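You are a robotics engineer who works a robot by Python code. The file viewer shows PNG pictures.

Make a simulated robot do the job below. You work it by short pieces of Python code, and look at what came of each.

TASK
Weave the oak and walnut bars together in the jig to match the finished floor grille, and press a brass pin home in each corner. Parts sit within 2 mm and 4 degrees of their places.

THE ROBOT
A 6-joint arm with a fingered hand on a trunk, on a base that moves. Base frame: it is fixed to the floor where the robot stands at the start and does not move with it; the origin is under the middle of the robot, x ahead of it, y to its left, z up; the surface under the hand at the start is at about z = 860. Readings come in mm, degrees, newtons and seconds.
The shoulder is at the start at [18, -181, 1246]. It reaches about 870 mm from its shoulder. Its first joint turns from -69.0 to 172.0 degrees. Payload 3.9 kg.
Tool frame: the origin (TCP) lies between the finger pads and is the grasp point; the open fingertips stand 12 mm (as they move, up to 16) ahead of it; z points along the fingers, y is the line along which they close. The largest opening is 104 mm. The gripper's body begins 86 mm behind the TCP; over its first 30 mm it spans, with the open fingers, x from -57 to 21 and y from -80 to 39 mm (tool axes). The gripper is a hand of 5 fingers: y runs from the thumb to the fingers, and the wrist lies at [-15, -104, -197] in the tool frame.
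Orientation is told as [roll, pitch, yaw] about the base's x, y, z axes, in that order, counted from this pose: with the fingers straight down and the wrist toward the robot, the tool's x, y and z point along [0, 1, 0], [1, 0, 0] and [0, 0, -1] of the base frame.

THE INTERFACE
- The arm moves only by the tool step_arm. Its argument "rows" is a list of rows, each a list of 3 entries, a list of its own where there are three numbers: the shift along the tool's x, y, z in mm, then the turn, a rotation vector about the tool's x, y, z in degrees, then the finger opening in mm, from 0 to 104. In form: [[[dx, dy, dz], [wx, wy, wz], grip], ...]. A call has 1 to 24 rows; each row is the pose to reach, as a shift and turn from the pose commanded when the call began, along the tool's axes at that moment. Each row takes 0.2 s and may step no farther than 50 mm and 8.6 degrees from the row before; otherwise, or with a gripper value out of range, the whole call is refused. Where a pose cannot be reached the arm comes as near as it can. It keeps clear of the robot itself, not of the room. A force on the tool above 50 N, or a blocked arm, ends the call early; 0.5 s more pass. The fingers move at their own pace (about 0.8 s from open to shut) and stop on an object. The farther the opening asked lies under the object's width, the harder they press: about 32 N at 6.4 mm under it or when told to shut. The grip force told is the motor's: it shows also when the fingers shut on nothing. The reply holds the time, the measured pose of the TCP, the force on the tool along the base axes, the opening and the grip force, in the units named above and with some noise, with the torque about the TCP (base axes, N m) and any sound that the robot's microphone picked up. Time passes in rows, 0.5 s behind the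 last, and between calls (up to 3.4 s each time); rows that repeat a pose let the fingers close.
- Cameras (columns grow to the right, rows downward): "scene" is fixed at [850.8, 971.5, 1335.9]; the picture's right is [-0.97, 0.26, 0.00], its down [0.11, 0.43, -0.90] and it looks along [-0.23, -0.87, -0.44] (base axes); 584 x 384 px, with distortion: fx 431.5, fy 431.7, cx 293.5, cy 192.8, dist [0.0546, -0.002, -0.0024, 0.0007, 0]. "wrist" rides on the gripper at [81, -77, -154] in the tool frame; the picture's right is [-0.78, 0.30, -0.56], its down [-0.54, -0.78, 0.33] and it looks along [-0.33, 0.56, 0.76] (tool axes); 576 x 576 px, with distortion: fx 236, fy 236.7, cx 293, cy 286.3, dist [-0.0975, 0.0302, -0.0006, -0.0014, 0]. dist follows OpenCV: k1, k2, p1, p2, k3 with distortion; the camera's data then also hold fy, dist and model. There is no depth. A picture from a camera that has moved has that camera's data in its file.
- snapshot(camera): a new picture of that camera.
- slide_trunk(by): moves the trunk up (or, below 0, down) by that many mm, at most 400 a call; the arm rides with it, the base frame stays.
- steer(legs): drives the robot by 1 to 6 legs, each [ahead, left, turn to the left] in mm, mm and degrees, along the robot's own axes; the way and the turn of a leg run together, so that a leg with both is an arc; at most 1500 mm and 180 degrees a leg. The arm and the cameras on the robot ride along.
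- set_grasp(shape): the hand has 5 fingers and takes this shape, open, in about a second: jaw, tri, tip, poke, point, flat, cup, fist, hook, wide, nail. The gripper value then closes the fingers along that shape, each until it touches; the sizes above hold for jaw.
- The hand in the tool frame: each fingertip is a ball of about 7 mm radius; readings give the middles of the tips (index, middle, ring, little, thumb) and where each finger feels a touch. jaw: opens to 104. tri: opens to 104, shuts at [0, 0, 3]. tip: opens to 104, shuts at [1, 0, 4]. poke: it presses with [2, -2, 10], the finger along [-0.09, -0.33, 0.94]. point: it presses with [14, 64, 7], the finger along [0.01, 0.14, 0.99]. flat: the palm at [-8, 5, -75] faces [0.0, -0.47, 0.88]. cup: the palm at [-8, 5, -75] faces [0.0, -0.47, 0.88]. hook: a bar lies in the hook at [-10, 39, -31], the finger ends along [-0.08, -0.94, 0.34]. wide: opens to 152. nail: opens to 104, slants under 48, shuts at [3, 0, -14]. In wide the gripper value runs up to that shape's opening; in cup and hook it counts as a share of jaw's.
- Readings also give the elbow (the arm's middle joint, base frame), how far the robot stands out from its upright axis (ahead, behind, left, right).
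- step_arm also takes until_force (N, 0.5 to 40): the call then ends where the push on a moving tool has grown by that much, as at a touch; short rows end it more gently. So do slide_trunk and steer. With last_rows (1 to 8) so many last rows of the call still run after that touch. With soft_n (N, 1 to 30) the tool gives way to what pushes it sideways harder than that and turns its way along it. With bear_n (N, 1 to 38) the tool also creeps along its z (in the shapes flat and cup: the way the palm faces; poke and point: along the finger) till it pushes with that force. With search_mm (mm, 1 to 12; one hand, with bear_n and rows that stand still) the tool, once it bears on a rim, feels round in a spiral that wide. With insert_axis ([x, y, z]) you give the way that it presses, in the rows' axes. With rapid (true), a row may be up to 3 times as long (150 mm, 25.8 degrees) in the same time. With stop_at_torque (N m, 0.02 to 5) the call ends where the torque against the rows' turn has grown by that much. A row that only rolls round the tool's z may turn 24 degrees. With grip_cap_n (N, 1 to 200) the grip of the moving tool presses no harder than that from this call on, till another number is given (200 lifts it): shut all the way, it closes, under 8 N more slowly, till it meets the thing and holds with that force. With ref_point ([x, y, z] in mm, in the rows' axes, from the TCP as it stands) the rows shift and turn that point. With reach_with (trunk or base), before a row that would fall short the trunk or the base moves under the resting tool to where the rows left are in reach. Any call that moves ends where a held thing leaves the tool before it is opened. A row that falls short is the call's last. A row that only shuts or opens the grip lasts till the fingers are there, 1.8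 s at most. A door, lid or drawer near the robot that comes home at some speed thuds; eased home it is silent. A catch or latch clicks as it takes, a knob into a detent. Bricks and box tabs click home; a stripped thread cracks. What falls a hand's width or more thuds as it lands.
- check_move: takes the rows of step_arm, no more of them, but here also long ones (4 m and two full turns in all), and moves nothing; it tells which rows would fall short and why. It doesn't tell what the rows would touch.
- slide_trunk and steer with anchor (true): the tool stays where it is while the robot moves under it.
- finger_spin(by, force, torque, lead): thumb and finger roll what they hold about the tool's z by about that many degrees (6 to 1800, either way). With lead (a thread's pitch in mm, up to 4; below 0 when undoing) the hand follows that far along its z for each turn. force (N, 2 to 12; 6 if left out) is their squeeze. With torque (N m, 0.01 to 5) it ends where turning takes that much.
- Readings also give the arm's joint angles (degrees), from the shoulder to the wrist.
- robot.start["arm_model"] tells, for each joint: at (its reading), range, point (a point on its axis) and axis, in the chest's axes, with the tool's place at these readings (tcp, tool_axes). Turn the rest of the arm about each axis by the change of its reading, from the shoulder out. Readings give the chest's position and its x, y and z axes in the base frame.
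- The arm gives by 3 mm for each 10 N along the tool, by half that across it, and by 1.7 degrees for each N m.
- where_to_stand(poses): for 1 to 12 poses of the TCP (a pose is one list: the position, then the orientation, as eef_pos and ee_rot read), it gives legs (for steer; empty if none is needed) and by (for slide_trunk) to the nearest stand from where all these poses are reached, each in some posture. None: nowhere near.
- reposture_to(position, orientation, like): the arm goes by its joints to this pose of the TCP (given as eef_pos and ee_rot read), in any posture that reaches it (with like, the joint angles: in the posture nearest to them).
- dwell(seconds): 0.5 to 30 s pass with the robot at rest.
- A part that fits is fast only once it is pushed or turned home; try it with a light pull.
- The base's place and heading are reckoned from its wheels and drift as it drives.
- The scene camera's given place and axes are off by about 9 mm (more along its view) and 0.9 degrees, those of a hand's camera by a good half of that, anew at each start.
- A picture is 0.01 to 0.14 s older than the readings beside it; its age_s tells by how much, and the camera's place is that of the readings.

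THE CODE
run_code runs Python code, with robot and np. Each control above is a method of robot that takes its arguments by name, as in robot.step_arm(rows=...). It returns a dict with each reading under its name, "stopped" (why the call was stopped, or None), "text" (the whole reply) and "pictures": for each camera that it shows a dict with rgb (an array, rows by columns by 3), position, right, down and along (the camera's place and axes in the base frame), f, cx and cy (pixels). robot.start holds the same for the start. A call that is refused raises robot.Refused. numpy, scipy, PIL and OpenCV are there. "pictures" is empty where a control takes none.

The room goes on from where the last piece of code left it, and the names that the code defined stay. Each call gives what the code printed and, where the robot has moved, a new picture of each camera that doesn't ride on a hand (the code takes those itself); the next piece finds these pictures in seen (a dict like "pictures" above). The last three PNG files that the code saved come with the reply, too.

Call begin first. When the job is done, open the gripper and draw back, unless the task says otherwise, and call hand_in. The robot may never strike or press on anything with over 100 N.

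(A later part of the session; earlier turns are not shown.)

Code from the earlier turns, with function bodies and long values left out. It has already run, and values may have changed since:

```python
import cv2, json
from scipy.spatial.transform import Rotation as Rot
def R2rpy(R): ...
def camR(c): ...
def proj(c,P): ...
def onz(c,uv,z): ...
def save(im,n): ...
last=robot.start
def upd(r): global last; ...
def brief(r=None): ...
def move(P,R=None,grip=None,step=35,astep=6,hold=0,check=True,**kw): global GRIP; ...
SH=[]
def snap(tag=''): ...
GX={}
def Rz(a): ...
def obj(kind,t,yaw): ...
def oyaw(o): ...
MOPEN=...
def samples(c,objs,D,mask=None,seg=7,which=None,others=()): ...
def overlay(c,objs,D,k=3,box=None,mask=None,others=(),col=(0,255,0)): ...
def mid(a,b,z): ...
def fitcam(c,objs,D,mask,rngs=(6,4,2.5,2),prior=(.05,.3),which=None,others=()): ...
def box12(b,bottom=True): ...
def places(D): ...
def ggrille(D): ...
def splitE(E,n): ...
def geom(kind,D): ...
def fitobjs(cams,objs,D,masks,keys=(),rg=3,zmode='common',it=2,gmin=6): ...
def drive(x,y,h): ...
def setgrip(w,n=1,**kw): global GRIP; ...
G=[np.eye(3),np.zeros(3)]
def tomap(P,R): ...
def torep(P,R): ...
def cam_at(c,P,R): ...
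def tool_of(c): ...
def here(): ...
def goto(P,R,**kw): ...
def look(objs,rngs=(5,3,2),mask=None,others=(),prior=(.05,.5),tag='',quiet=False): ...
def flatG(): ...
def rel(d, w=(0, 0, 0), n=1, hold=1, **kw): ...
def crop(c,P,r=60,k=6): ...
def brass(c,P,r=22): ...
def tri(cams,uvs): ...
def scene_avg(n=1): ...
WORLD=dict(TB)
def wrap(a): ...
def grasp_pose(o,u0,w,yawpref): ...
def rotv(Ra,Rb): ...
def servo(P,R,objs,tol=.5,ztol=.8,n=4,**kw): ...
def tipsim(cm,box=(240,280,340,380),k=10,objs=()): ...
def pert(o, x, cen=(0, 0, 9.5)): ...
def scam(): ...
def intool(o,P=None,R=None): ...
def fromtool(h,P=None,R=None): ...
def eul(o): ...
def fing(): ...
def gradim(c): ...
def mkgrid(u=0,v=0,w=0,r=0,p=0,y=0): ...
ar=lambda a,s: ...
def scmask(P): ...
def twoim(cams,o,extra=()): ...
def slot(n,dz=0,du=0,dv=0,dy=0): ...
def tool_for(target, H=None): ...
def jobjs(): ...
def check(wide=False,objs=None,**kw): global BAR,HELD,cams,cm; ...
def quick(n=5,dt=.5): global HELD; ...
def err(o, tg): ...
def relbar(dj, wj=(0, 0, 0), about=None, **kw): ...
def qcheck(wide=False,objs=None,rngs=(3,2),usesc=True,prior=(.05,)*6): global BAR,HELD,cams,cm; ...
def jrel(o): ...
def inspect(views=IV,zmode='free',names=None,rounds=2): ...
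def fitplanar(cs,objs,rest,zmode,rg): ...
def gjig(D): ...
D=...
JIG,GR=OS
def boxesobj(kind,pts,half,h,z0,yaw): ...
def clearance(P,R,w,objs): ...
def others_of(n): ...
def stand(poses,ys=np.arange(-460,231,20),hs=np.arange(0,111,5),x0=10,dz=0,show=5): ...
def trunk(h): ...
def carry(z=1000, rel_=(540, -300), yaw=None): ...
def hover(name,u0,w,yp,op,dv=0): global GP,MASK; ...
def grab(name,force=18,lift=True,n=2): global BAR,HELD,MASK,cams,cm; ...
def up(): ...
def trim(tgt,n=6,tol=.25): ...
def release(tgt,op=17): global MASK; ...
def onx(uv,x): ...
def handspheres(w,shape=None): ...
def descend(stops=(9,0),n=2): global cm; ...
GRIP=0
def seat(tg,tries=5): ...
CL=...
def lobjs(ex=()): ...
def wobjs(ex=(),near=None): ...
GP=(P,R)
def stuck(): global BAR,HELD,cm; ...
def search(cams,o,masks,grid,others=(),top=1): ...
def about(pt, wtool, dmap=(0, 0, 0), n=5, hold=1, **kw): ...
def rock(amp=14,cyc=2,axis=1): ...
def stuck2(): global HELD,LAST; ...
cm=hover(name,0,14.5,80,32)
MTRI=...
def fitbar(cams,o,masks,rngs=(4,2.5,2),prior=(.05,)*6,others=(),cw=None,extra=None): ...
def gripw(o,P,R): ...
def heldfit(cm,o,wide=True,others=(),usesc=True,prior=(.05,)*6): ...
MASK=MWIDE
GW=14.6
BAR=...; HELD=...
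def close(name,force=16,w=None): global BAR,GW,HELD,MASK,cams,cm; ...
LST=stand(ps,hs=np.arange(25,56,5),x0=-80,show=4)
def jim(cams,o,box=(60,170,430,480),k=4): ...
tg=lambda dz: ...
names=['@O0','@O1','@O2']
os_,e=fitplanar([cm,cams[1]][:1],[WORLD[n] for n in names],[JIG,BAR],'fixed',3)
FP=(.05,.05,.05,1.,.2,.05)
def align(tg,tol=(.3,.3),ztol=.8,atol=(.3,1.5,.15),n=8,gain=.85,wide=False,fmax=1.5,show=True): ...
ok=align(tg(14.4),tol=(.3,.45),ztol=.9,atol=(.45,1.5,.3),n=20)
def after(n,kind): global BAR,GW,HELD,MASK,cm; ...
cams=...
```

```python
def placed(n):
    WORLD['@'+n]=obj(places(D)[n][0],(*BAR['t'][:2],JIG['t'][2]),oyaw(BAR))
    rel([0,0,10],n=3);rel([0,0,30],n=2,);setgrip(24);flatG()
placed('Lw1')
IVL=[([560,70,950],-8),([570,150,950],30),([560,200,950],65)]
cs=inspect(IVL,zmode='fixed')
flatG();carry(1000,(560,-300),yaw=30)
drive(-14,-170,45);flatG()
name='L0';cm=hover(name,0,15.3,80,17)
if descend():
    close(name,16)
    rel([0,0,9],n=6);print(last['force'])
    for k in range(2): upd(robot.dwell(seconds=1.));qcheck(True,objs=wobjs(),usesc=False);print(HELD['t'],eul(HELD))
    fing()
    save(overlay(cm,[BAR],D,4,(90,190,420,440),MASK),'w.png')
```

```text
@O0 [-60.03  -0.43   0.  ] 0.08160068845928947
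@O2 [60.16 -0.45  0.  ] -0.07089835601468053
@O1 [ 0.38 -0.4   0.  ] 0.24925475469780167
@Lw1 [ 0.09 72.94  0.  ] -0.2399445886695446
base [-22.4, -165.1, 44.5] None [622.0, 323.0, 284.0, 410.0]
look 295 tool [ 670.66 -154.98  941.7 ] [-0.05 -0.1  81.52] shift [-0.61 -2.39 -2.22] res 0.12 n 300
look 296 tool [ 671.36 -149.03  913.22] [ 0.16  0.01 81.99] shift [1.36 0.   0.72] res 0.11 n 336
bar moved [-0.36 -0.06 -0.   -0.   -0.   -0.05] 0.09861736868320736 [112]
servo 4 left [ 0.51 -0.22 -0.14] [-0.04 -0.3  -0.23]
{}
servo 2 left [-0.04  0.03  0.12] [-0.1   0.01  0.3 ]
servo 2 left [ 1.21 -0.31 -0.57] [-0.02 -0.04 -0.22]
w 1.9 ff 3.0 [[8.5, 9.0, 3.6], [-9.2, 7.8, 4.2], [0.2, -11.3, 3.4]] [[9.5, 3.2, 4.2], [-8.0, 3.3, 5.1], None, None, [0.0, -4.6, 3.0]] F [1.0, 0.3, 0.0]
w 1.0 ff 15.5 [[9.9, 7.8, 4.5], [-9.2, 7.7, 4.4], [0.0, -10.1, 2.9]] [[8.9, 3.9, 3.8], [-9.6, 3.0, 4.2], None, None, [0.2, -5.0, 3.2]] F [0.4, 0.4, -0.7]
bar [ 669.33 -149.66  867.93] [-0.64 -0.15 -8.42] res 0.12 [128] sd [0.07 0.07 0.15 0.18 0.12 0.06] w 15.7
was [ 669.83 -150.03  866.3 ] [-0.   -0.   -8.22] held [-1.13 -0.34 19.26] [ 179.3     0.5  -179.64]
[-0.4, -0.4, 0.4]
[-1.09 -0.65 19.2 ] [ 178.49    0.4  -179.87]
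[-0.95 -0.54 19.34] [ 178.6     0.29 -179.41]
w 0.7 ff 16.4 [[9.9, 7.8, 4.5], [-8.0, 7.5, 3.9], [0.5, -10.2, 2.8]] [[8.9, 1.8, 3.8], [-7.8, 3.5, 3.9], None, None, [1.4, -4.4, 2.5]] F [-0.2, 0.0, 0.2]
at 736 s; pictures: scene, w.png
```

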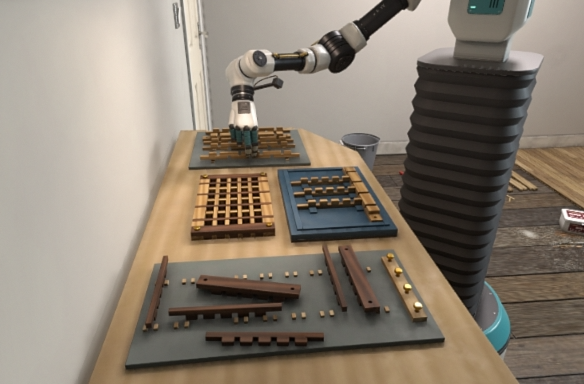

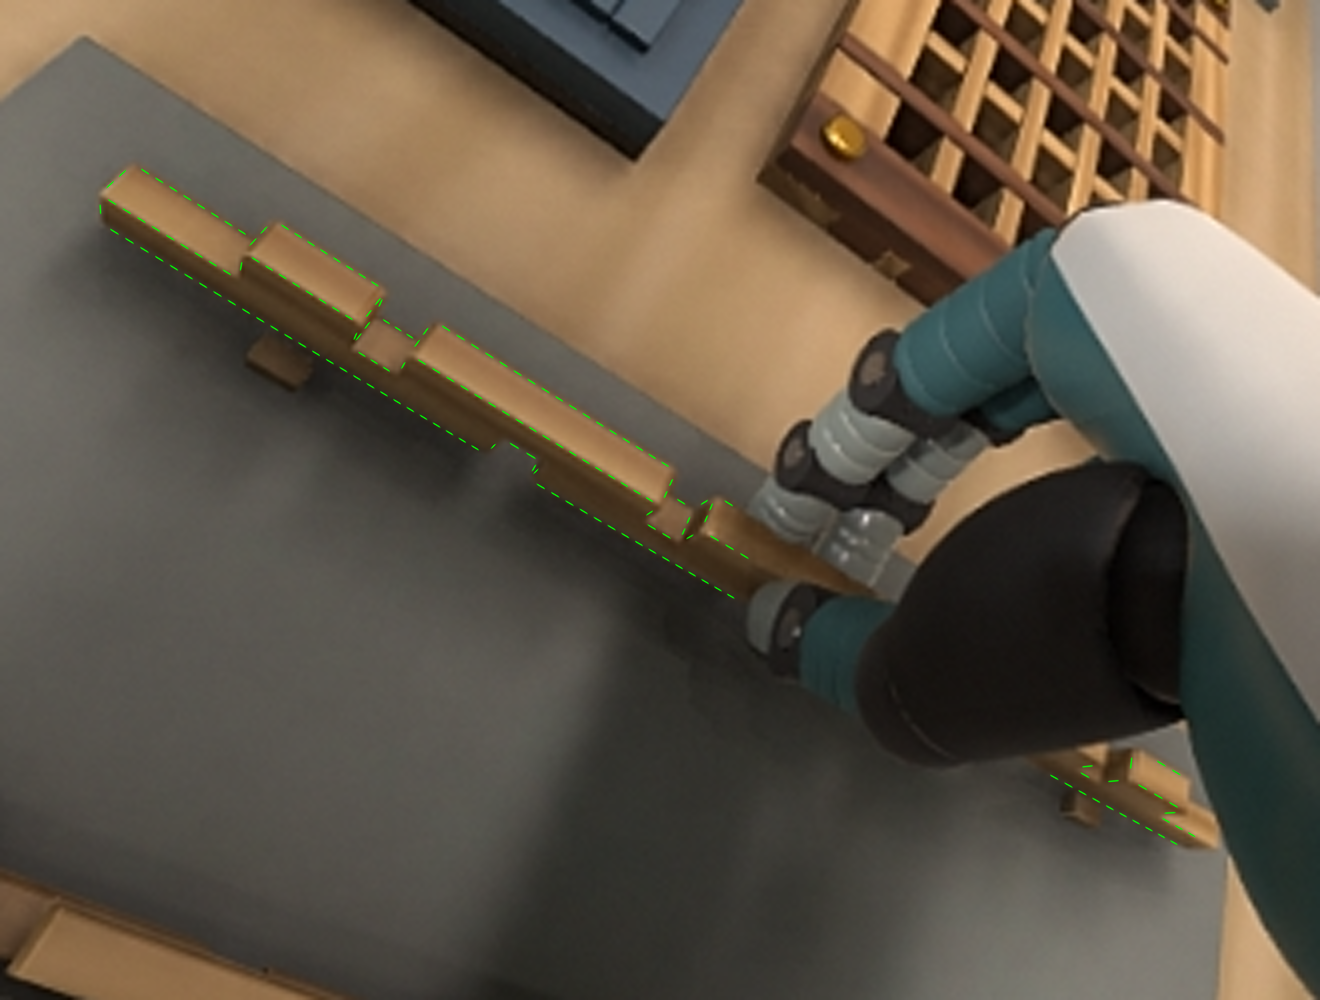

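```python
def to_jig_long(n):
    rel([0,0,70],n=7);flatG()
    bx,by,bh=last['robot x, y, heading']
    move(Rz(bh)@np.array([540,-300,975])+[bx,by,0],bh-30,step=25,astep=4)
    drive(*LST);flatG()
    P,R=tool_for(slot(n,60));goto(P,R,step=25,astep=4)
    check(True,rngs=(8,6,4,2));fing()
def lattice_offset():
    # where the three oak cross bars stand, on average
    a=np.array([jrel(WORLD['@O%d'%i])[0][:2]-[60*(i-1),0] for i in range(3)]);return a.mean(0)
n='Ln3';to_jig_long(n)
du,dv=lattice_offset();print(du,dv)
tg=lambda dz:slot(n,dz,du,dv)
align(tg(26),tol=.7,ztol=1.5,atol=(.4,1.5,.4),n=5,wide=True)
setgrip(0,2,grip_cap_n=7)
align(tg(23),tol=.4,ztol=1.,atol=(.3,1.5,.3),n=6)
save(jim(cams,BAR,k=3),'w.png')
```

```text
base [-71.3, 98.7, 39.8] None [583.0, 300.0, 284.0, 371.0]
look 311 tool [487.72 140.69 958.8 ] [ 0.37 -0.95 -6.61] shift [-2.82  2.44  1.53] res 0.14 n 619
bar [487.4  139.18 939.27] [ -0.15   0.12 -97.46] res 0.18 [135, 11] sd [0.07 0.06 0.12 0.15 0.09 0.04] w 15.9
   held [-1.66 -0.46 19.52] [ 178.92    0.27 -179.15]
w 0.7 ff 16.2 [[9.9, 7.8, 4.5], [-8.0, 7.5, 3.9], [0.5, -10.2, 2.8]] [[9.7, 3.0, 3.7], [-8.6, 2.8, 4.1], None, None, [0.5, -5.1, 3.3]] F [0.1, 0.6, -0.6]
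0.169997565903836 -0.4239492361210077
0 err [ -3.26  -2.87 -35.15] [-0.88  1.67 -2.15] F [ 0.21  0.25 -0.03]
1 err [-1.26 -0.62 -4.52] [-0.42 -0.53  1.19] F [-0.21 -0.07 -0.18]
2 err [-0.93 -0.88 -1.12] [-0.4   0.02  0.19] F [ 0.29 -0.03 -0.2 ]
3 err [-0.46 -0.91  0.02] [-0.41  0.03  0.18] F [ 0.3   0.02 -0.13]
4 err [0.18 0.52 0.16] [-0.43  0.1  -0.3 ] F [-0.24 -0.28 -0.23]
0 err [-0.03  0.28 -2.63] [ 0.56 -1.19  1.24] F [-0.14 -0.14 -0.01]
1 err [ 0.49  0.04 -0.43] [ 0.63 -0.15  0.41] F [-0.33 -0.1  -0.38]
2 err [-0.06  0.2  -0.82] [ 0.62 -0.17  0.42] F [ 0.04 -0.17 -0.4 ]
3 err [ 0.02 -1.15  0.7 ] [-0.37 -0.22 -1.43] F [-0.36  0.31 -0.09]
4 err [ 0.32 -0.26  0.29] [ 0.02  2.57 -0.98] F [ 0.06 -0.37 -0.35]
5 err [0.24 0.9  0.21] [-0.22  0.31  0.68] F [-0.15 -0.2  -0.47]
6 err [ 0.82  0.94 -0.25] [-0.26 -0.1   0.14] F [ 0.28  0.16 -0.34]
at 763 s; pictures: scene, w.png
```

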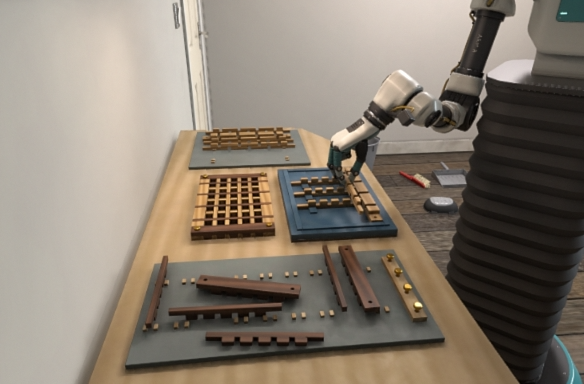

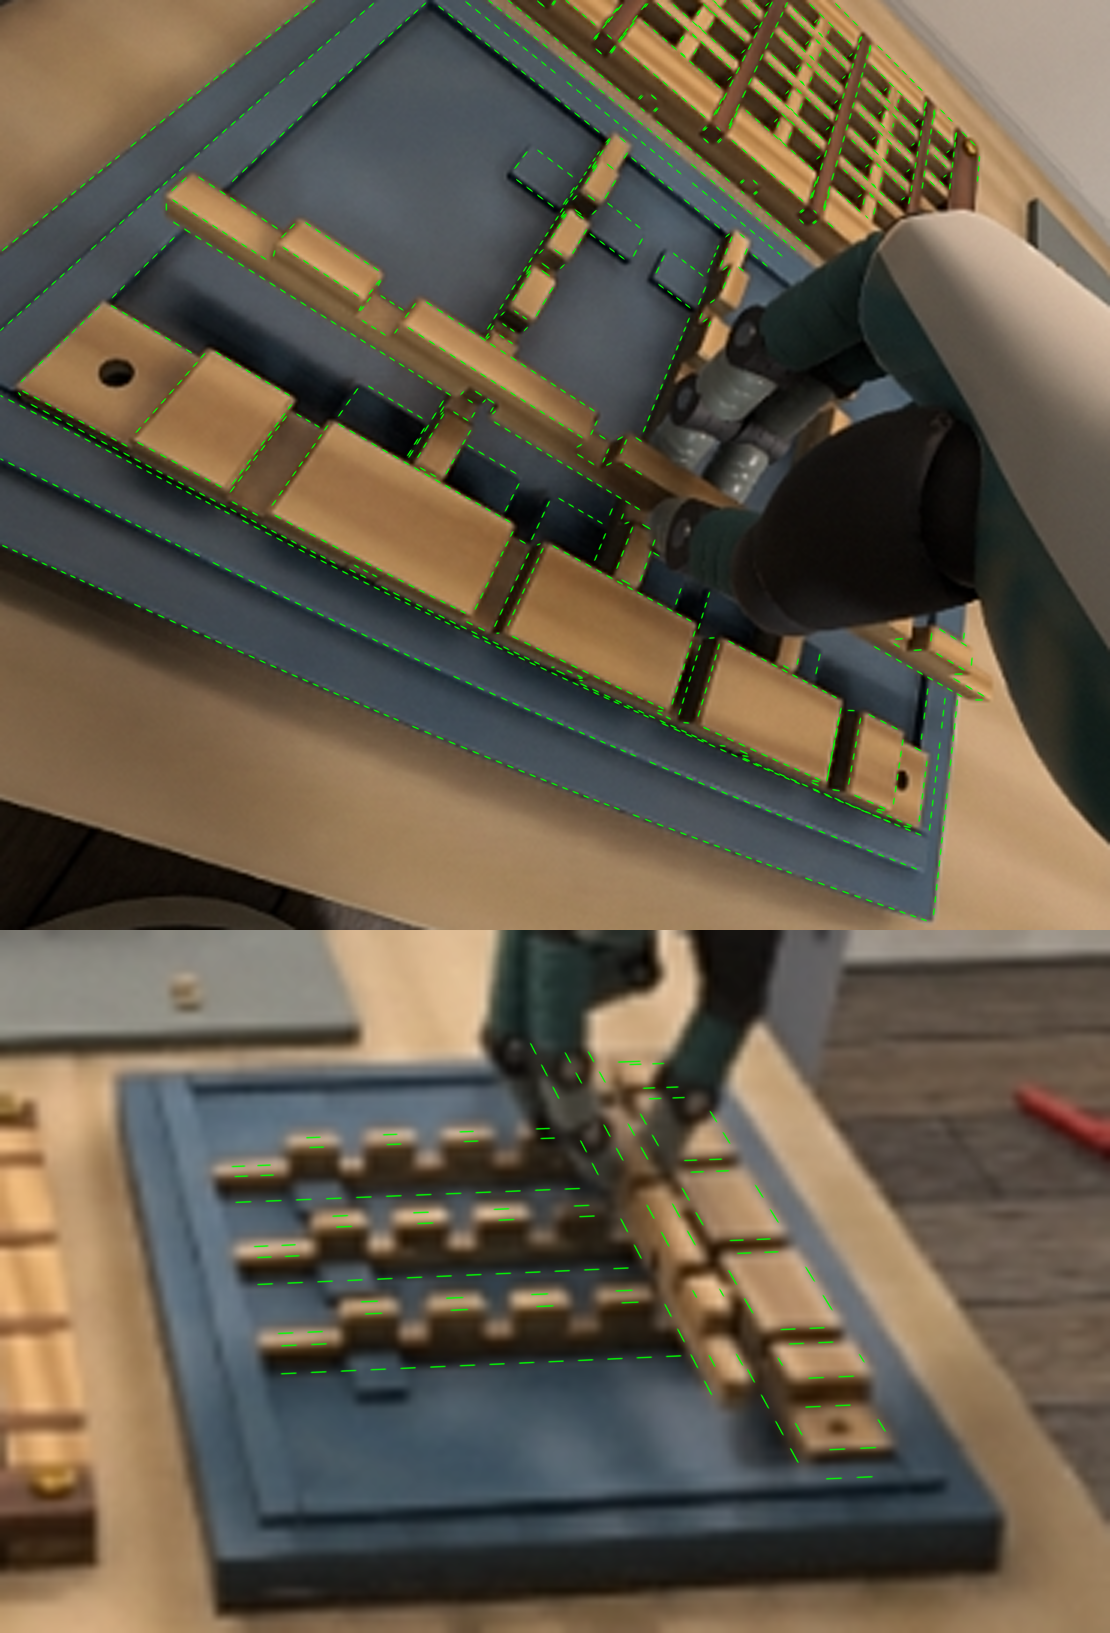

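```python
setgrip(0,2,grip_cap_n=16)
align(tg(22),tol=.45,ztol=1.,atol=(.4,1.5,.35),n=8)
d,w=err(BAR,tg(13.8));relbar(d*[.5,.5,1],n=7,until_force=2)
ok=align(tg(13.6),tol=(.3,.3),ztol=.8,atol=(.45,2,.25),n=20);print(ok);fing()
```

```text
0 err [ 1.25  1.26 -1.63] [-1.68 -1.05  0.67] F [ 0.14  0.04 -0.1 ]
1 err [-0.15 -0.95 -0.45] [-1.01 -0.24  0.2 ] F [-0.16 -0.16  0.08]
2 err [ 0.73  0.57 -0.23] [-0.98 -0.36 -0.27] F [-0.17 -0.46  0.04]
3 err [ 0.28 -0.67 -0.37] [ 1.    0.6  -1.45] F [ 0.36  0.1  -0.03]
4 err [-0.1   0.16  0.26] [0.38 0.07 0.02] F [-0.33 -0.16 -0.32]
STOP stopped in row 7: the force on the tool changed by as much as was asked; the commanded pos
0 err [-1.62  0.65 -2.74] [-0.35  1.58  0.23] F [-1.09 -0.2   0.7 ]
1 err [-0.22  0.43  0.12] [-0.5  -2.47  4.15] F [ 0.61  0.26 -0.4 ]
2 err [-0.61 -1.02 -0.27] [-0.4  -0.61  0.03] F [-0.3   0.36 -0.43]
3 err [1.24 0.22 0.51] [-0.71  0.97 -0.95] F [0.15 0.29 0.39]
4 err [ 0.4   0.06 -0.  ] [-0.21 -0.04 -0.47] F [-0.03 -0.1  -0.35]
5 err [-0.56 -1.28  0.42] [-0.5   0.94 -0.14] F [-0.15 -0.19  0.17]
6 err [ 0.32 -0.23  0.02] [-0.2   0.73 -0.51] F [-1.78  0.71 -0.79]
7 err [ 0.57 -0.83 -0.37] [-0.47  0.36  0.14] F [-0.92  0.3  -0.5 ]
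8 err [0.66 0.14 0.17] [-0.77  0.16 -0.08] F [-3.37  0.58  0.29]
9 err [ 0.18  0.13 -0.11] [-0.24  0.57 -0.59] F [-2.25  0.25  0.29]
10 err [-0.31  0.16 -0.93] [-0.06  0.43 -0.03] F [-2.74 -0.25 -0.62]
11 err [-0.21 -0.66 -0.05] [-0.37 -0.14 -0.06] F [-0.32 -0.11  0.55]
12 err [-0.87  0.29 -0.16] [-0.8  -0.89 -3.7 ] F [-0.12 -1.49  0.96]
13 err [-0.88  0.63 -0.38] [-0.43  0.24 -0.81] F [-1.34 -0.12  1.63]
contact [[8.9, 2.2, 5.0], [-10.1, 3.3, 4.3], None, None, [0.0, -5.5, 4.4]]
False
w 0.4 ff 16.7 [[9.3, 7.2, 4.0], [-9.6, 8.0, 4.6], [-0.4, -9.6, 3.2]] [[8.9, 2.2, 5.0], [-10.1, 3.3, 4.3], None, None, [0.0, -5.5, 4.4]] F [-2.6, 0.4, 2.3]
at 788 s; pictures: scene
```

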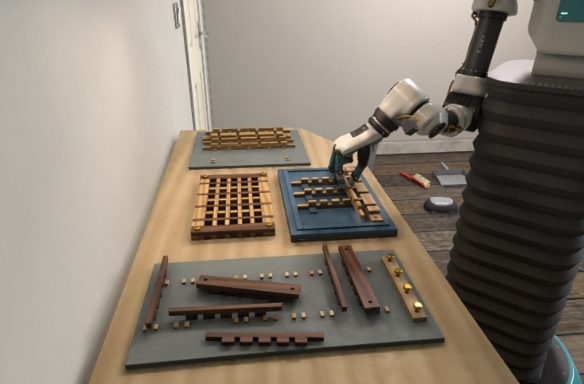

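```python
qcheck(True);print(err(BAR,tg(0)),HELD['t'],eul(HELD),R2rpy(here()[1]),last.get('mean force'))
def latt(cs,names=None,rg=3,others=()):
    names=names or [n for n in WORLD if n[0]=='@']
    os_,e=fitplanar(cs,[WORLD[n] for n in names],[JIG]+list(others),'fixed',rg)
    for n_,o in zip(names,os_): print(n_,*jrel(o),' was',*jrel(WORLD[n_]))
    return dict(zip(names,os_))
c_=fitcam(cm,[JIG,GR],D,MASK,(3,2),others=[BAR]+[o for n_,o in WORLD.items() if n_[0]=='@'])[0]
latt([c_],others=[BAR])
for c in SH[-17:]: print(c['i'],c['read']['ee_rot'],[c['read']['fingertips'][i] for i in(0,1,4)],c['read']['finger_force'])
save(overlay(cm,[BAR]+jobjs(),D,5,(110,200,410,440),MASK),'w.png')
```

```text
(array([ -0.87,   1.16, -13.93]), array([ 0.12,  0.29, -0.54])) [-0.56 -1.99 19.35] [175.83  -2.43 178.13] [-2.   -4.36 -9.04] [-2.21, -0.13, 1.13]
@O0 [-59.98  -0.43   0.  ] 0.030837377544173705  was [-60.03  -0.43   0.  ] 0.08160068845928947
@O2 [60.37 -0.56  0.  ] 0.0863723876150857  was [60.16 -0.45  0.  ] -0.07089835601468053
@O1 [ 0.77 -0.96  0.  ] -0.11341802184500693  was [ 0.38 -0.4   0.  ] 0.24925475469780167
@Lw1 [ 0.6  73.12  0.  ] -0.06151891392335074  was [ 0.09 72.94  0.  ] -0.2399445886695446
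332 [-0.4, -3.0, -7.9] [[9.4, 6.7, 5.1], [-6.6, 7.3, 3.9], [2.1, -10.3, 3.1]] 16.2
333 [-2.0, -2.7, -7.7] [[10.8, 8.6, 5.1], [-9.0, 6.4, 3.9], [2.1, -10.3, 3.1]] 15.6
334 [-2.0, -2.7, -7.7] [[10.8, 8.6, 5.1], [-9.0, 6.4, 3.9], [3.1, -9.9, 3.2]] 16.1
335 [-0.1, -2.7, -4.3] [[10.8, 8.6, 5.1], [-10.7, 7.0, 3.6], [2.1, -9.7, 3.7]] 15.9
336 [0.5, -2.9, -4.3] [[7.9, 8.5, 4.8], [-10.7, 7.0, 3.6], [0.5, -9.9, 3.1]] 16.3
337 [-0.5, -3.3, -4.7] [[7.9, 8.5, 4.8], [-10.7, 7.0, 3.6], [0.5, -9.9, 3.1]] 16.3
338 [-0.4, -3.2, -5.3] [[10.4, 6.5, 3.9], [-10.2, 7.7, 4.7], [-0.2, -9.9, 2.9]] 16.1
339 [-1.0, -3.5, -5.4] [[10.4, 6.5, 3.9], [-10.2, 7.7, 4.7], [-0.2, -9.9, 2.9]] 16.1
340 [-1.3, -3.6, -5.9] [[9.3, 7.2, 4.0], [-10.2, 7.7, 4.7], [-1.3, -10.0, 3.6]] 16.4
341 [-1.9, -3.2, -5.8] [[9.3, 7.2, 4.0], [-10.2, 7.7, 4.7], [-1.3, -10.0, 3.6]] 15.9
342 [-2.0, -3.8, -5.8] [[9.3, 7.2, 4.0], [-10.2, 7.7, 4.7], [-1.3, -10.0, 3.6]] 15.4
343 [-2.7, -4.0, -6.3] [[9.3, 7.2, 4.0], [-9.2, 7.4, 4.4], [-0.4, -9.6, 3.2]] 16.0
344 [-3.1, -3.8, -6.3] [[9.3, 7.2, 4.0], [-9.6, 8.0, 4.6], [-0.4, -9.6, 3.2]] 16.3
345 [-3.1, -3.8, -6.3] [[9.3, 7.2, 4.0], [-9.6, 8.0, 4.6], [-0.4, -9.6, 3.2]] 16.2
346 [-3.1, -3.8, -6.3] [[9.3, 7.2, 4.0], [-9.6, 8.0, 4.6], [-0.4, -9.6, 3.2]] 15.1
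347 [-2.0, -4.7, -9.4] [[9.3, 7.2, 4.0], [-9.6, 8.0, 4.6], [-0.4, -9.6, 3.2]] 16.7
348 [-2.1, -4.5, -9.4] [[9.3, 7.2, 4.0], [-9.6, 8.0, 4.6], [-0.4, -9.6, 3.2]] 16.2
at 788 s; pictures: scene, w.png
```

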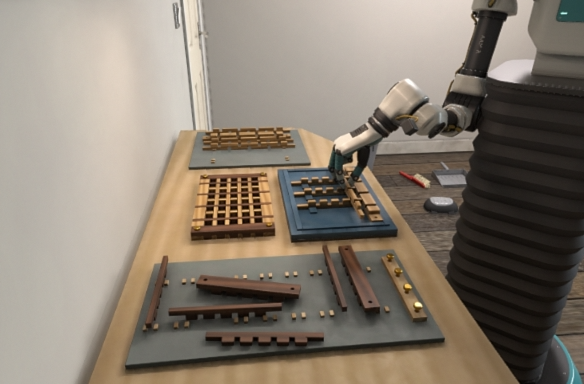

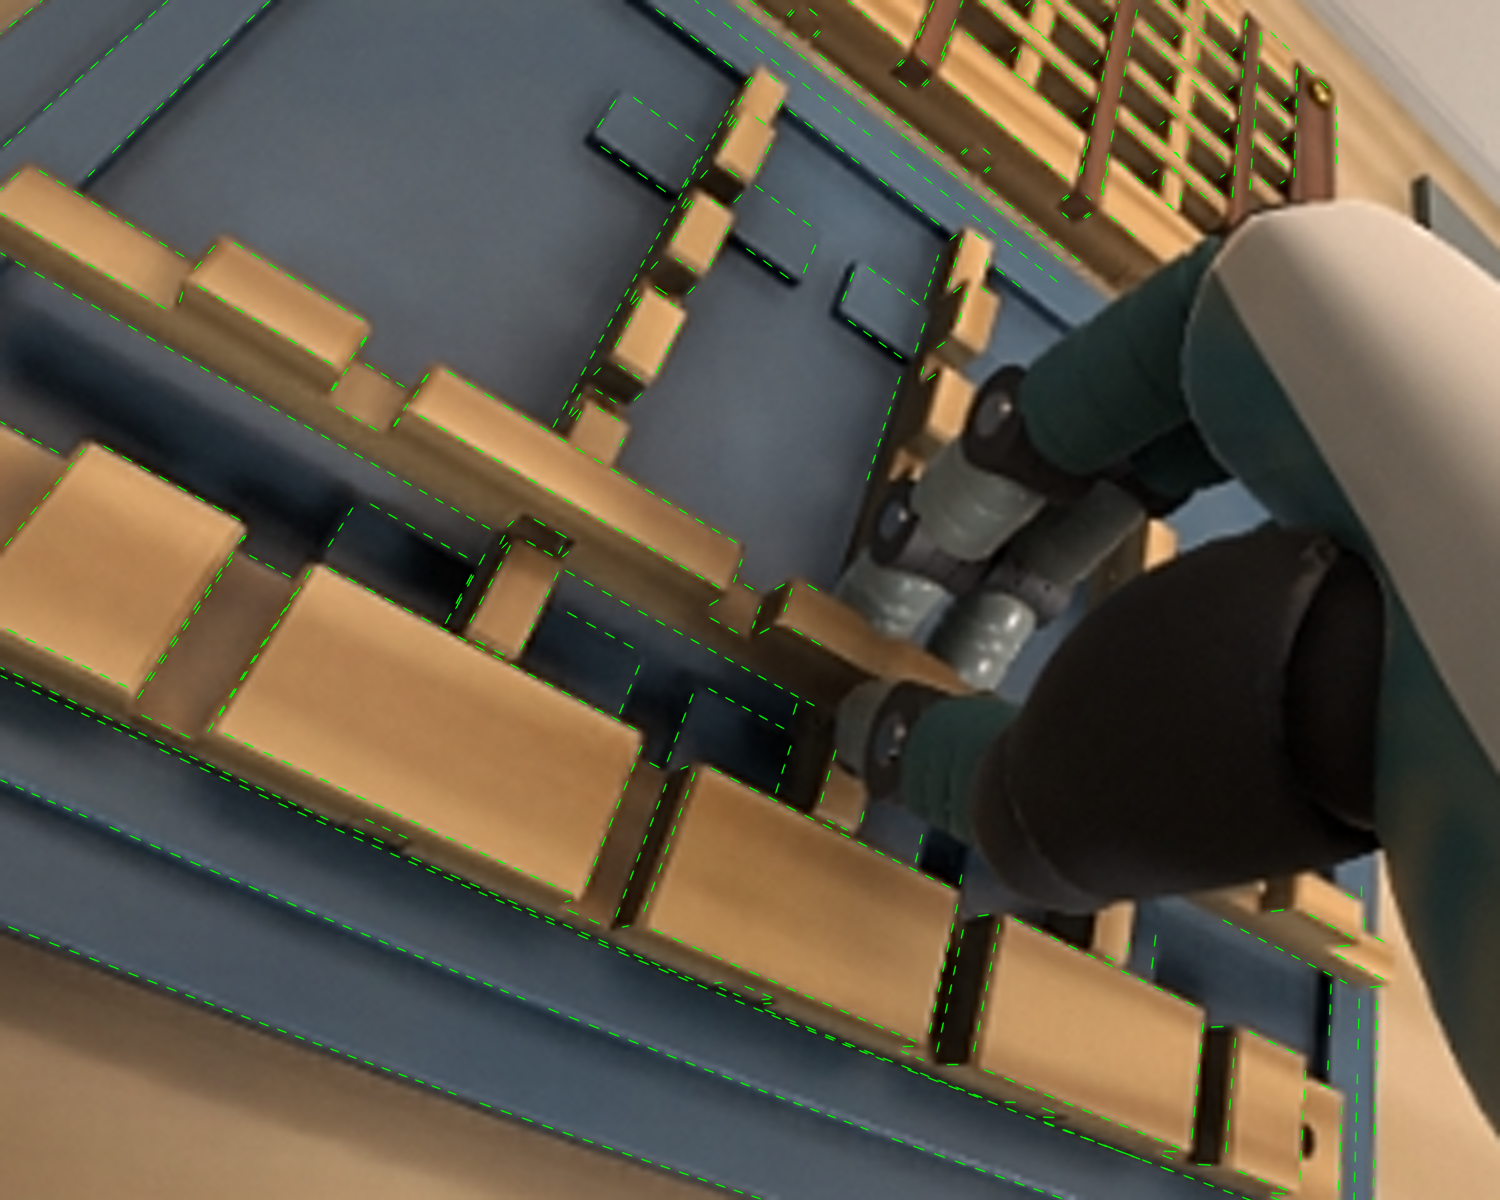

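```python
du,dv=.35,-.65
def settle(tg,tol=(.45,.45),ytol=.5,n=12,ztol=1.):
    for k in range(n+1):
        H0=HELD;qcheck(prior=FP)
        if np.abs(rotv(H0['R'],HELD['R'])).max()>1.2: qcheck(True)
        d,w=err(BAR,tg);F=np.array(last.get('mean force',last['force']));print(k,'err',d,w,'F',F)
        if (np.abs(d[:2])<tol).all() and abs(w[2])<ytol and abs(d[2])<ztol and np.hypot(*F[:2])<1.0 and F[2]<1: return True
        if k<n: relbar(d*.75,[0,0,np.clip(w[2]*.6,-1,1) if abs(w[2])>ytol*.7 else 0])
    return False
ok=settle(tg(14));print(ok)
if ok:
    setgrip(18,2);fing();cams=after(n,'Ln');save(jim(cams,BAR,k=3),'w.png')
```

```text
0 err [-0.72  1.17  0.09] [ 0.17  0.22 -0.77] F [-1.03  0.07  1.09]
1 err [-0.52  0.14  0.12] [0.13 0.36 0.23] F [ 0.1  -0.25  1.21]
2 err [-0.07  0.11  0.15] [0.15 0.33 0.29] F [ 0.24 -0.16  1.8 ]
3 err [0.04 0.14 0.27] [0.2  0.52 0.5 ] F [0.69 0.95 1.75]
4 err [ 1.09 -0.05  0.36] [0.34 0.64 0.54] F [0.15 0.55 2.04]
5 err [ 0.08 -0.1   0.05] [ 0.33  0.45 -0.04] F [-0.32 -0.31 -0.22]
True
w 17.5 ff 0.0 [[8.7, 15.9, 4.0], [-9.4, 16.9, 3.2], [0.3, -17.4, 3.9]] [None, None, None, None, [2.6, -20.1, 11.7]] F [-0.3, 0.4, -0.5]
after (array([-0.1 , -0.73, -0.79]), array([ 0.38, -0.01,  0.14])) 0.11611229401559559 [110, 10]
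at 796 s; pictures: scene, w.png
```

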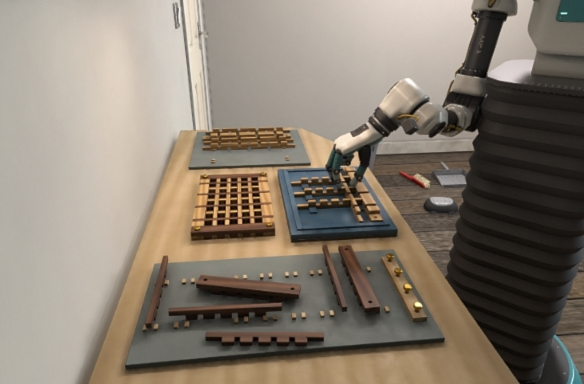

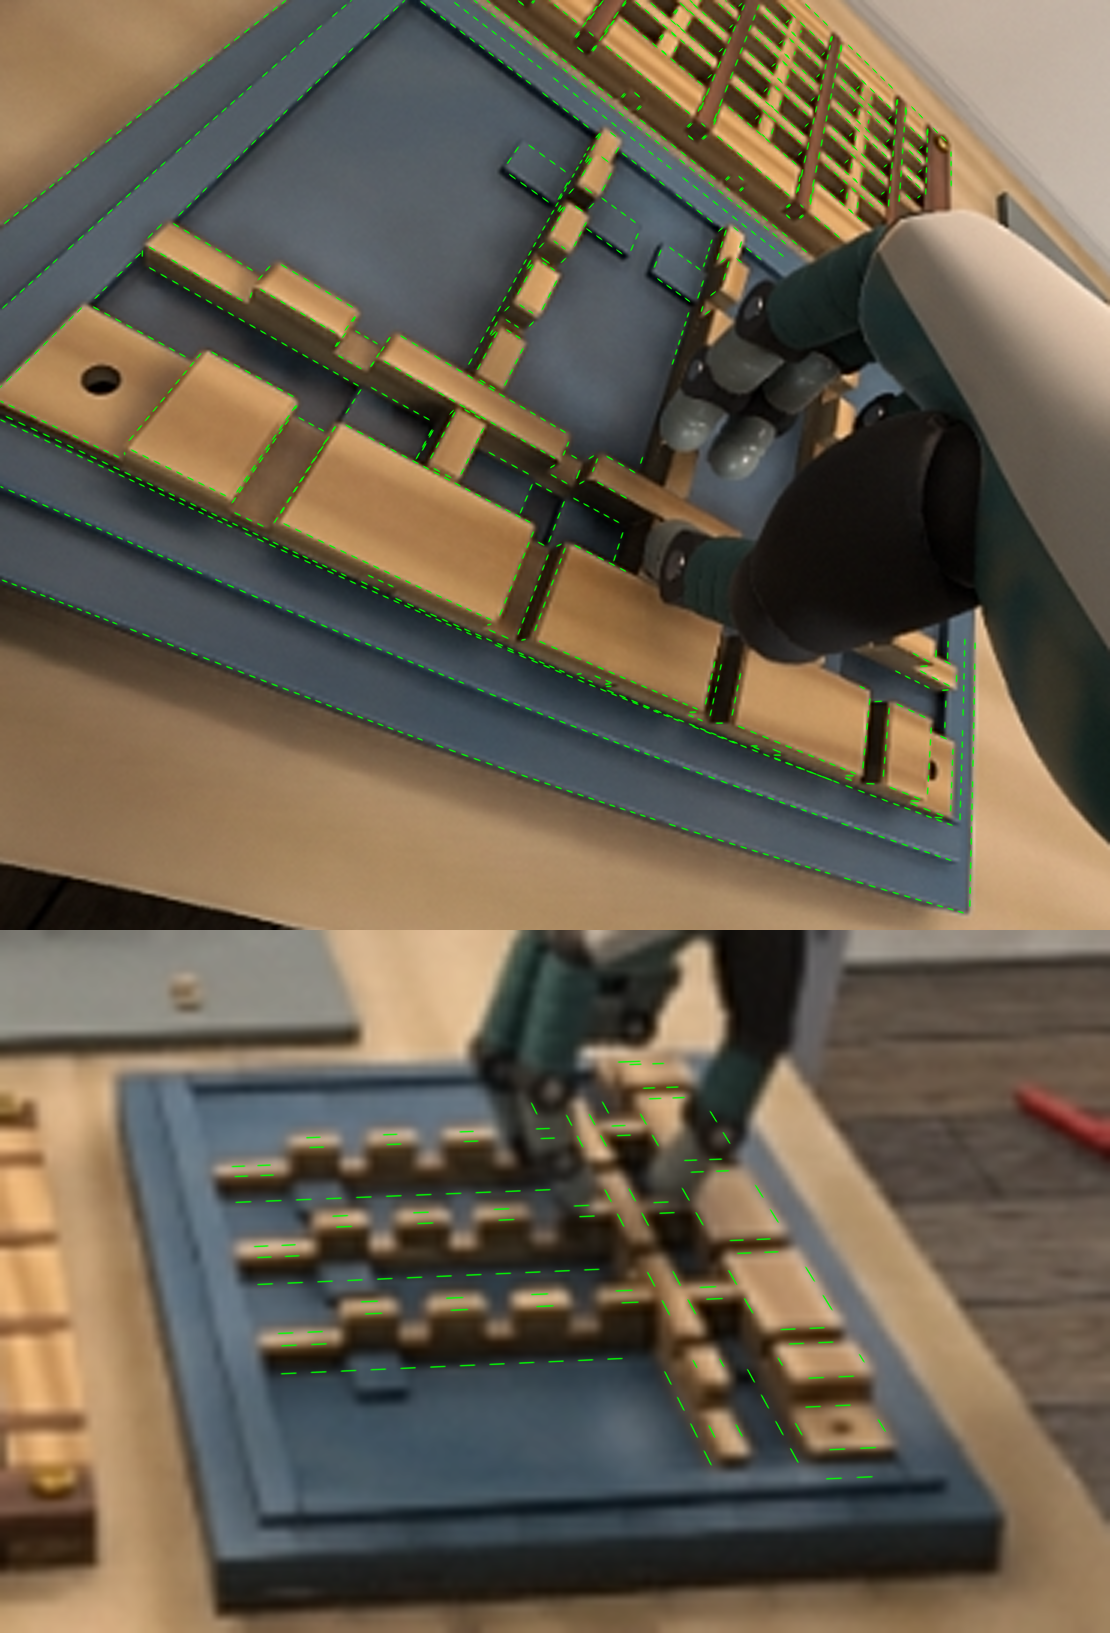

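```python
placed(n)
cs=inspect(IVL,zmode='fixed')
def pick_long(name,w=15.3):
    flatG();carry(1000,(560,-300),yaw=30)
    o=WORLD[name];P,R=grasp_pose(o,0,w,80)
    y=float(np.clip(P[1]+10,-330,-170));drive(.135*y+8,y,45);flatG()
    hover(name,0,w,80,17 if o['kind']=='Ln' else 32)
    if not descend(): return False
    close(name,16)
    rel([0,0,9],n=6);print(last['force'])
    upd(robot.dwell(seconds=1.));qcheck(True,objs=wobjs() or [GR,JIG],usesc=False);print(HELD['t'],eul(HELD));fing()
    save(overlay(cm,[BAR]+wobjs(),D,3,(40,170,430,500),MASK),'w.png');return True
print(pick_long('L2'))
```

```text
@O0 [-59.97  -0.09   0.  ] 0.26699911652028163
@O2 [60.26 -0.29  0.  ] -0.06391352394709315
@O1 [0.19 0.01 0.  ] -0.0039083804510937625
@Lw1 [ 0.06 73.18  0.  ] -0.09891123270872981
@Ln3 [ 0.08 38.96  0.  ] -0.10128885611301541
base [-27.5, -230.4, 44.8] None [616.0, 323.0, 284.0, 404.0]
look 359 tool [ 655.92 -240.58  934.11] [-1.09  3.58 80.94] shift [ 0.43  4.24 -9.61] res 0.43 n 238
look 360 tool [ 657.16 -246.73  920.33] [ 0.92 -3.55 81.79] shift [ 1.24 -2.76  5.75] res 0.21 n 249
bar moved [-0.06 -0.01 -0.   -0.   -0.    0.03] 0.09243193872112955 [56]
servo 4 left [ 2.06 -0.63  1.45] [0.8  0.58 0.44]
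{}
servo 2 left [-1.11 -0.47  0.57] [-1.35  0.85  0.47]
look 369 tool [ 655.29 -245.11  887.57] [-0.04 -0.68 81.58] shift [-0.22 -0.12  0.24] res 0.21 n 268
touch [None, [-8.8, 11.7, 10.2], None, None, None] [-0.25, 0.49, 0.72] left [ 1.18 -0.03 -2.37]
False
at 825 s; pictures: scene
```

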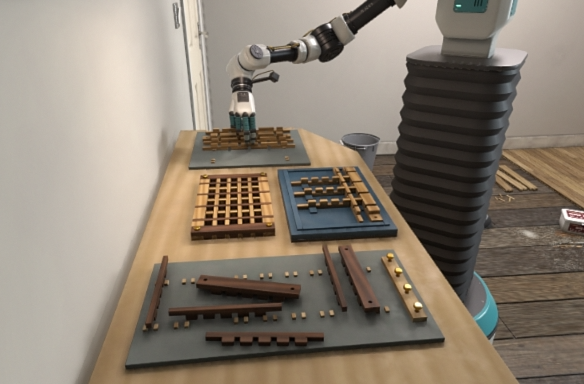

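```python
upd(robot.step_arm(rows=[[[0,0,-10*k],[0,0,0],GRIP] for k in range(1,5)]));brief()
def relocate(objs,rng=24,arng=2.,others=(),dz=0.):
    c=snap();a=np.degrees(np.arctan2(G[0][1,0],G[0][0,0]));Pm=G[0]@c['P']+G[1];Pm[2]=c['P'][2]+dz
    c0=cam_at(c,Pm,Rz(a)@c['R'])
    S=samples(c0,objs,D,MASK,seg=6,others=others)
    Pw=S[:,4:7]+(S[:,7:10]-S[:,4:7])*S[:,2:4].mean(1)[:,None];T=S[:,7:10]-S[:,4:7];T/=np.linalg.norm(T,axis=1)[:,None]
    t=proj(c0,Pw+T*.5)-proj(c0,Pw);t/=np.linalg.norm(t,axis=1)[:,None];nn=np.c_[-t[:,1],t[:,0]];gx,gy=gradim(c0)
    def score(gr):
        out=[]
        for i in range(0,len(gr),4000):
            g=gr[i:i+4000];Rr=Rot.from_euler('z',-g[:,3:4],degrees=True).as_matrix()
            Q=np.einsum('gij,gnj->gni',Rr,Pw[None]-Pm-g[:,None,:3])+Pm
            uv=np.nan_to_num(proj(c0,Q),nan=-5).astype(np.float32)
            a_=cv2.remap(gx,uv[...,0],uv[...,1],cv2.INTER_LINEAR);b_=cv2.remap(gy,uv[...,0],uv[...,1],cv2.INTER_LINEAR)
            out.append(np.sqrt(np.minimum(np.linalg.norm(a_*nn[None,:,0,None]+b_*nn[None,:,1,None],axis=2),25)).mean(1))
        return np.concatenate(out)
    gr=np.stack(np.meshgrid(ar(rng,1.5),ar(rng,1.5),[0],ar(arng,.5),indexing='ij'),-1).reshape(-1,4);s=score(gr);b=gr[s.argmax()]
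    far=np.abs(gr[:,:2]-b[:2]).max(1)>4;print('relocate',b,'score %.2f next %.2f'%(s.max(),s[far].max()))
    gr=b+np.stack(np.meshgrid(ar(2,.7),ar(2,.7),ar(3,1),ar(.5,.25),indexing='ij'),-1).reshape(-1,4);b=gr[score(gr).argmax()]
    G[0]=Rz(a+b[3]);G[1]=Pm+b[:3]-G[0]@c['P']
    return look(objs,rngs=(3,2),others=others)
_look=look
def look(objs,rngs=(5,3,2),mask=None,others=(),prior=(.05,.5),tag='',quiet=False):
    # as before, but the tilt is also held near the reading's
    c=snap(tag);a=np.degrees(np.arctan2(G[0][1,0],G[0][0,0]));Pm=G[0]@c['P']+G[1]
    c0=cam_at(c,Pm,Rz(a)@c['R'])
    cm,x,e,n=fitcam(c0,objs,D,MASK if mask is None else mask,rngs,(.1,1.5),others=others)
    P,R=tool_of(cm);P0,R0_=tool_of(c0)
    G[0]=R@c['R'].T;G[1]=P-G[0]@c['P'];c['fit']=(camR(cm),cm['position'])
    bad=e>.22 or np.abs(rotv(R0_,R)[:2]).max()>.9
    if not quiet or bad: print('look',c['i'],'tool',P,R2rpy(R),'shift',P-P0,'res %.2f n %d'%(e,n),'DOUBTFUL' if bad else '')
    return cm
G[0]=np.eye(3);G[1]=np.zeros(3)
cm=relocate(lobjs(),dz=-2)
save(overlay(cm,lobjs()+[JIG,GR],D,2,None,MASK),'w.png')
```

```text
t 826.6 pos [650.7, -264.7, 936.5] rot [0.1, -5.3, 81.8] F [0.1, 0.0, 0.8] M [0.02, 0.0, -0.02] w 16.8 ff 0.0 stop None
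relocate [ 3.   6.   0.  -0.5] score 3.77 next 3.37
look 371 tool [ 652.75 -258.03  933.57] [ 0.24 -5.38 81.72] shift [ 0.35 -0.33 -0.63] res 0.14 n 503
at 828 s; pictures: scene, w.png
```

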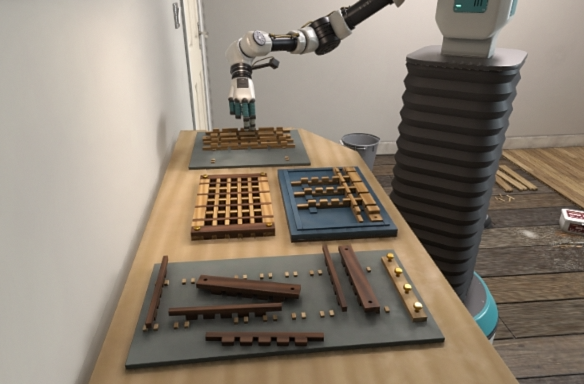

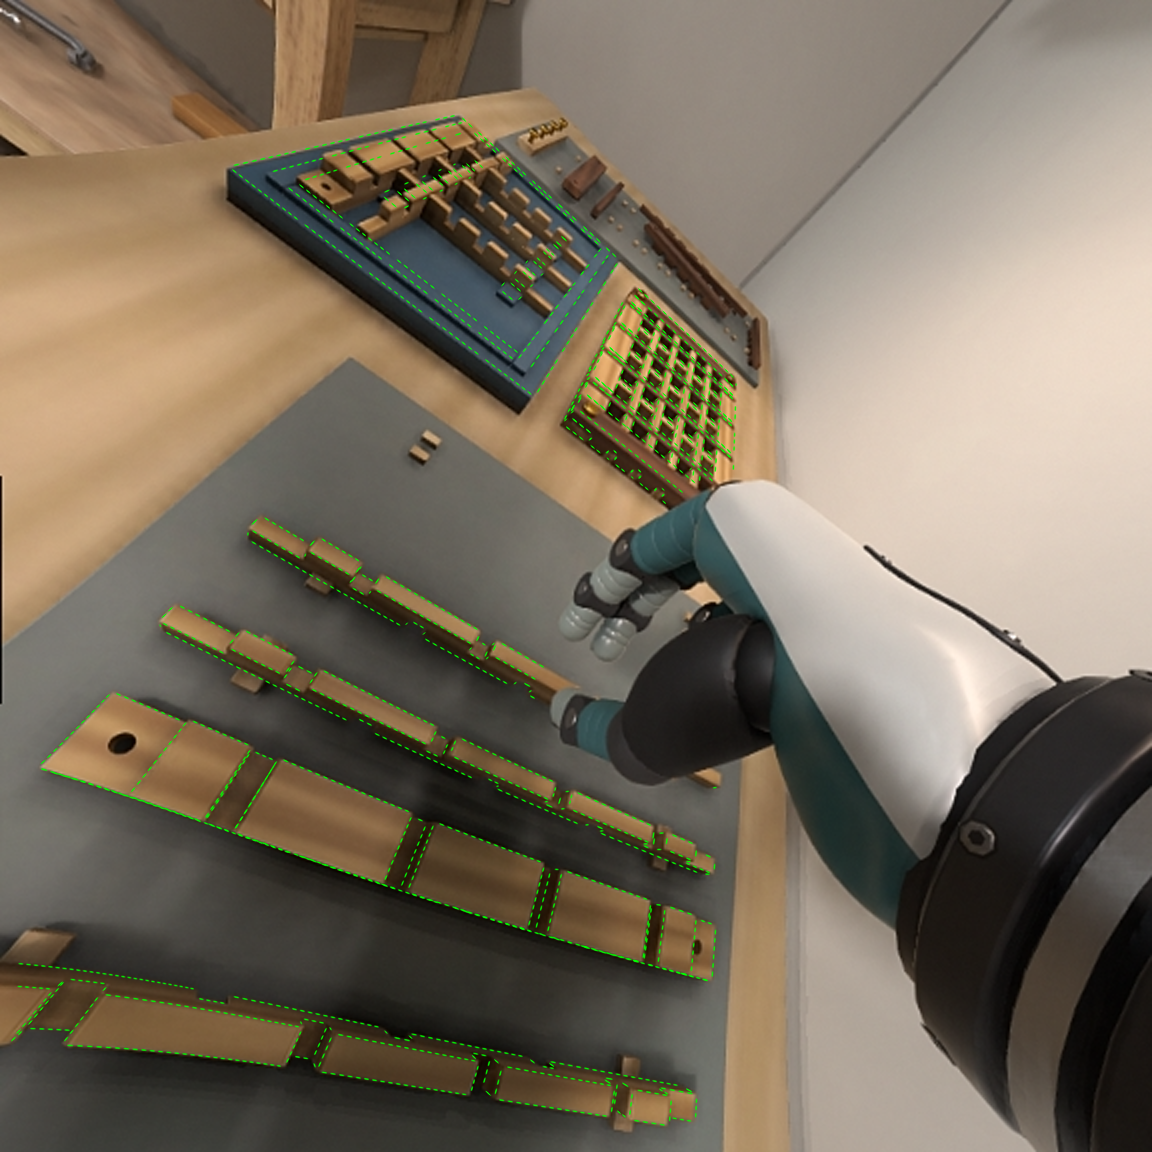

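```python
cn=onz(CL[3],[(193,178),(131,516),(388,449)],866.3);print(cn)
D.update(TL=float(np.linalg.norm(cn[0]-cn[1])),TW=float(np.linalg.norm(cn[2]-cn[1])))
GX['tray']=lambda D:(splitE(np.array(box12((-D['TL']/2,D['TL']/2,-D['TW']/2,D['TW']/2,-6,0),False)),6),np.array([(-D['TL']/2,D['TL']/2,-D['TW']/2,D['TW']/2,-6,-.1)]))
TR=obj('tray',(cn[0]+cn[2])/2,-8)
for rg in (5,3,2):
    (TR,),D,e=fitobjs(CL,[TR],D,[MOPEN]*11,('TL','TW'),rg,'fixed');print(e,TR['t'],oyaw(TR),D['TL'],D['TW'])
WORLD['LT']=TR
def hover(name,u0,w,yp,op,dv=0):
    global MASK,GP
    MASK=MTRI;P,R=grasp_pose(WORLD[name],u0,w,yp);P=P+R[:,1]*dv
    goto(P+[0,0,65],R,grip=op);cm=relocate(wobjs(),dz=-2)
    goto(P+[0,0,30],R);cm=look(wobjs(),rngs=(3,2))
    o,x,e,n,sd=fitbar([cm],WORLD[name],[MASK],(3,2),(.05,.05,100,100,100,.05),others=wobjs([name]));print('bar moved',x,e,n);WORLD[name]=o
    P,R=grasp_pose(WORLD[name],u0,w,yp);P=P+R[:,1]*dv;GP=(P,R)
    cm=servo(P+[0,0,19],R,wobjs(),rngs=(3,2),tol=.7);print(clearance(P,R,op,others_of(name)))
    return cm
def pick_long(name,w=15.3,go=True):
    o=WORLD[name];P,R=grasp_pose(o,0,w,80)
    if go:
        flatG();carry(1000,(560,-300),yaw=30)
        y=float(np.clip(P[1]+10,-330,-170));drive(.135*y+8,y,45)
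    flatG()
    hover(name,0,w,80,17 if o['kind']=='Ln' else 32)
    if not descend(): return False
    close(name,16)
    rel([0,0,9],n=6);print(last['force'])
    upd(robot.dwell(seconds=1.));qcheck(True,objs=wobjs(),usesc=False);print(HELD['t'],eul(HELD));fing()
    save(overlay(cm,[BAR]+wobjs(),D,3,(40,170,430,500),MASK),'w.png');return True
def to_jig_long(n):
    rel([0,0,70],n=7);flatG()
    bx,by,bh=last['robot x, y, heading']
    move(Rz(bh)@np.array([540,-300,975])+[bx,by,0],bh-30,step=25,astep=4)
    drive(*LST);flatG()
    P,R=tool_for(slot(n,65));goto(P,R,step=25,astep=4)
    relocate(jobjs(),others=[fromtool(HELD)]);check(True,rngs=(3,2));fing()
print(pick_long('L2',go=False))
```

```text
[[ 836.93 -144.4   866.3 ]
 [ 506.94  -97.86  866.3 ]
 [ 462.7  -398.27  866.3 ]]
0.15478172976270424 [ 653.42 -268.78  866.3 ] -8.107154495641673 339.5808533682673 299.3991039971667
0.13536952229675797 [ 653.55 -268.82  866.3 ] -8.11045184391348 339.8209047526071 299.4699321351828
0.1371184855894968 [ 653.55 -268.83  866.3 ] -8.109820802801565 339.8242143770568 299.4644872528148
relocate [1.5 0.  0.  0. ] score 3.92 next 3.21
look 373 tool [ 656.25 -246.95  950.78] [-0.45 -0.43 81.72] shift [-2.71 -0.1  -0.52] res 0.16 n 520 
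look 374 tool [ 658.32 -243.    914.8 ] [ 0.2   0.32 82.22] shift [ 0.66 -0.56  0.12] res 0.14 n 494 
bar moved [ 0.04 -0.   -0.   -0.   -0.    0.02] 0.09767203528716632 [112]
servo 4 left [ 0.42  0.35 -0.17] [ 0.14 -0.26 -0.12]
{'LT': 6.5}
servo 2 left [ 0.63 -0.14  0.37] [0.22 0.06 0.38]
servo 1 left [-0.21 -0.05 -0.26] [ 0.19  0.02 -0.12]
w 4.1 ff 2.8 [[8.6, 7.3, 4.3], [-9.2, 8.2, 4.3], [0.4, -10.9, 3.6]] [[9.5, 2.8, 4.9], [-9.3, 3.2, 4.8], None, None, [0.4, -5.6, 2.8]] F [-0.3, 1.5, 0.7]
w 3.9 ff 15.8 [[9.5, 8.0, 4.0], [-8.6, 7.9, 3.3], [0.2, -9.5, 2.6]] [[9.4, 2.6, 3.8], [-9.0, 2.8, 3.5], None, None, [0.5, -4.5, 1.9]] F [0.5, 1.3, -0.2]
bar [ 656.33 -245.47  866.29] [-0.98 -0.4  -8.31] res 0.10 [109] sd [0.07 0.07 0.14 0.23 0.11 0.05] w 15.4
was [ 656.5  -245.15  866.3 ] [-0.   -0.   -8.09] held [ 0.43 -0.64 18.99] [ 179.19    0.35 -179.73]
[0.0, -0.2, 1.0]
[ 0.9  -0.62 19.05] [179.4   -1.78 177.03]
w 1.9 ff 16.1 [[9.8, 7.1, 4.6], [-7.8, 8.7, 4.4], [-0.5, -10.5, 3.7]] [[8.5, 3.2, 3.8], [-8.8, 3.7, 3.5], None, None, [-0.6, -5.4, 2.9]] F [-0.1, 0.3, -0.6]
True
at 850 s; pictures: scene, w.png
```

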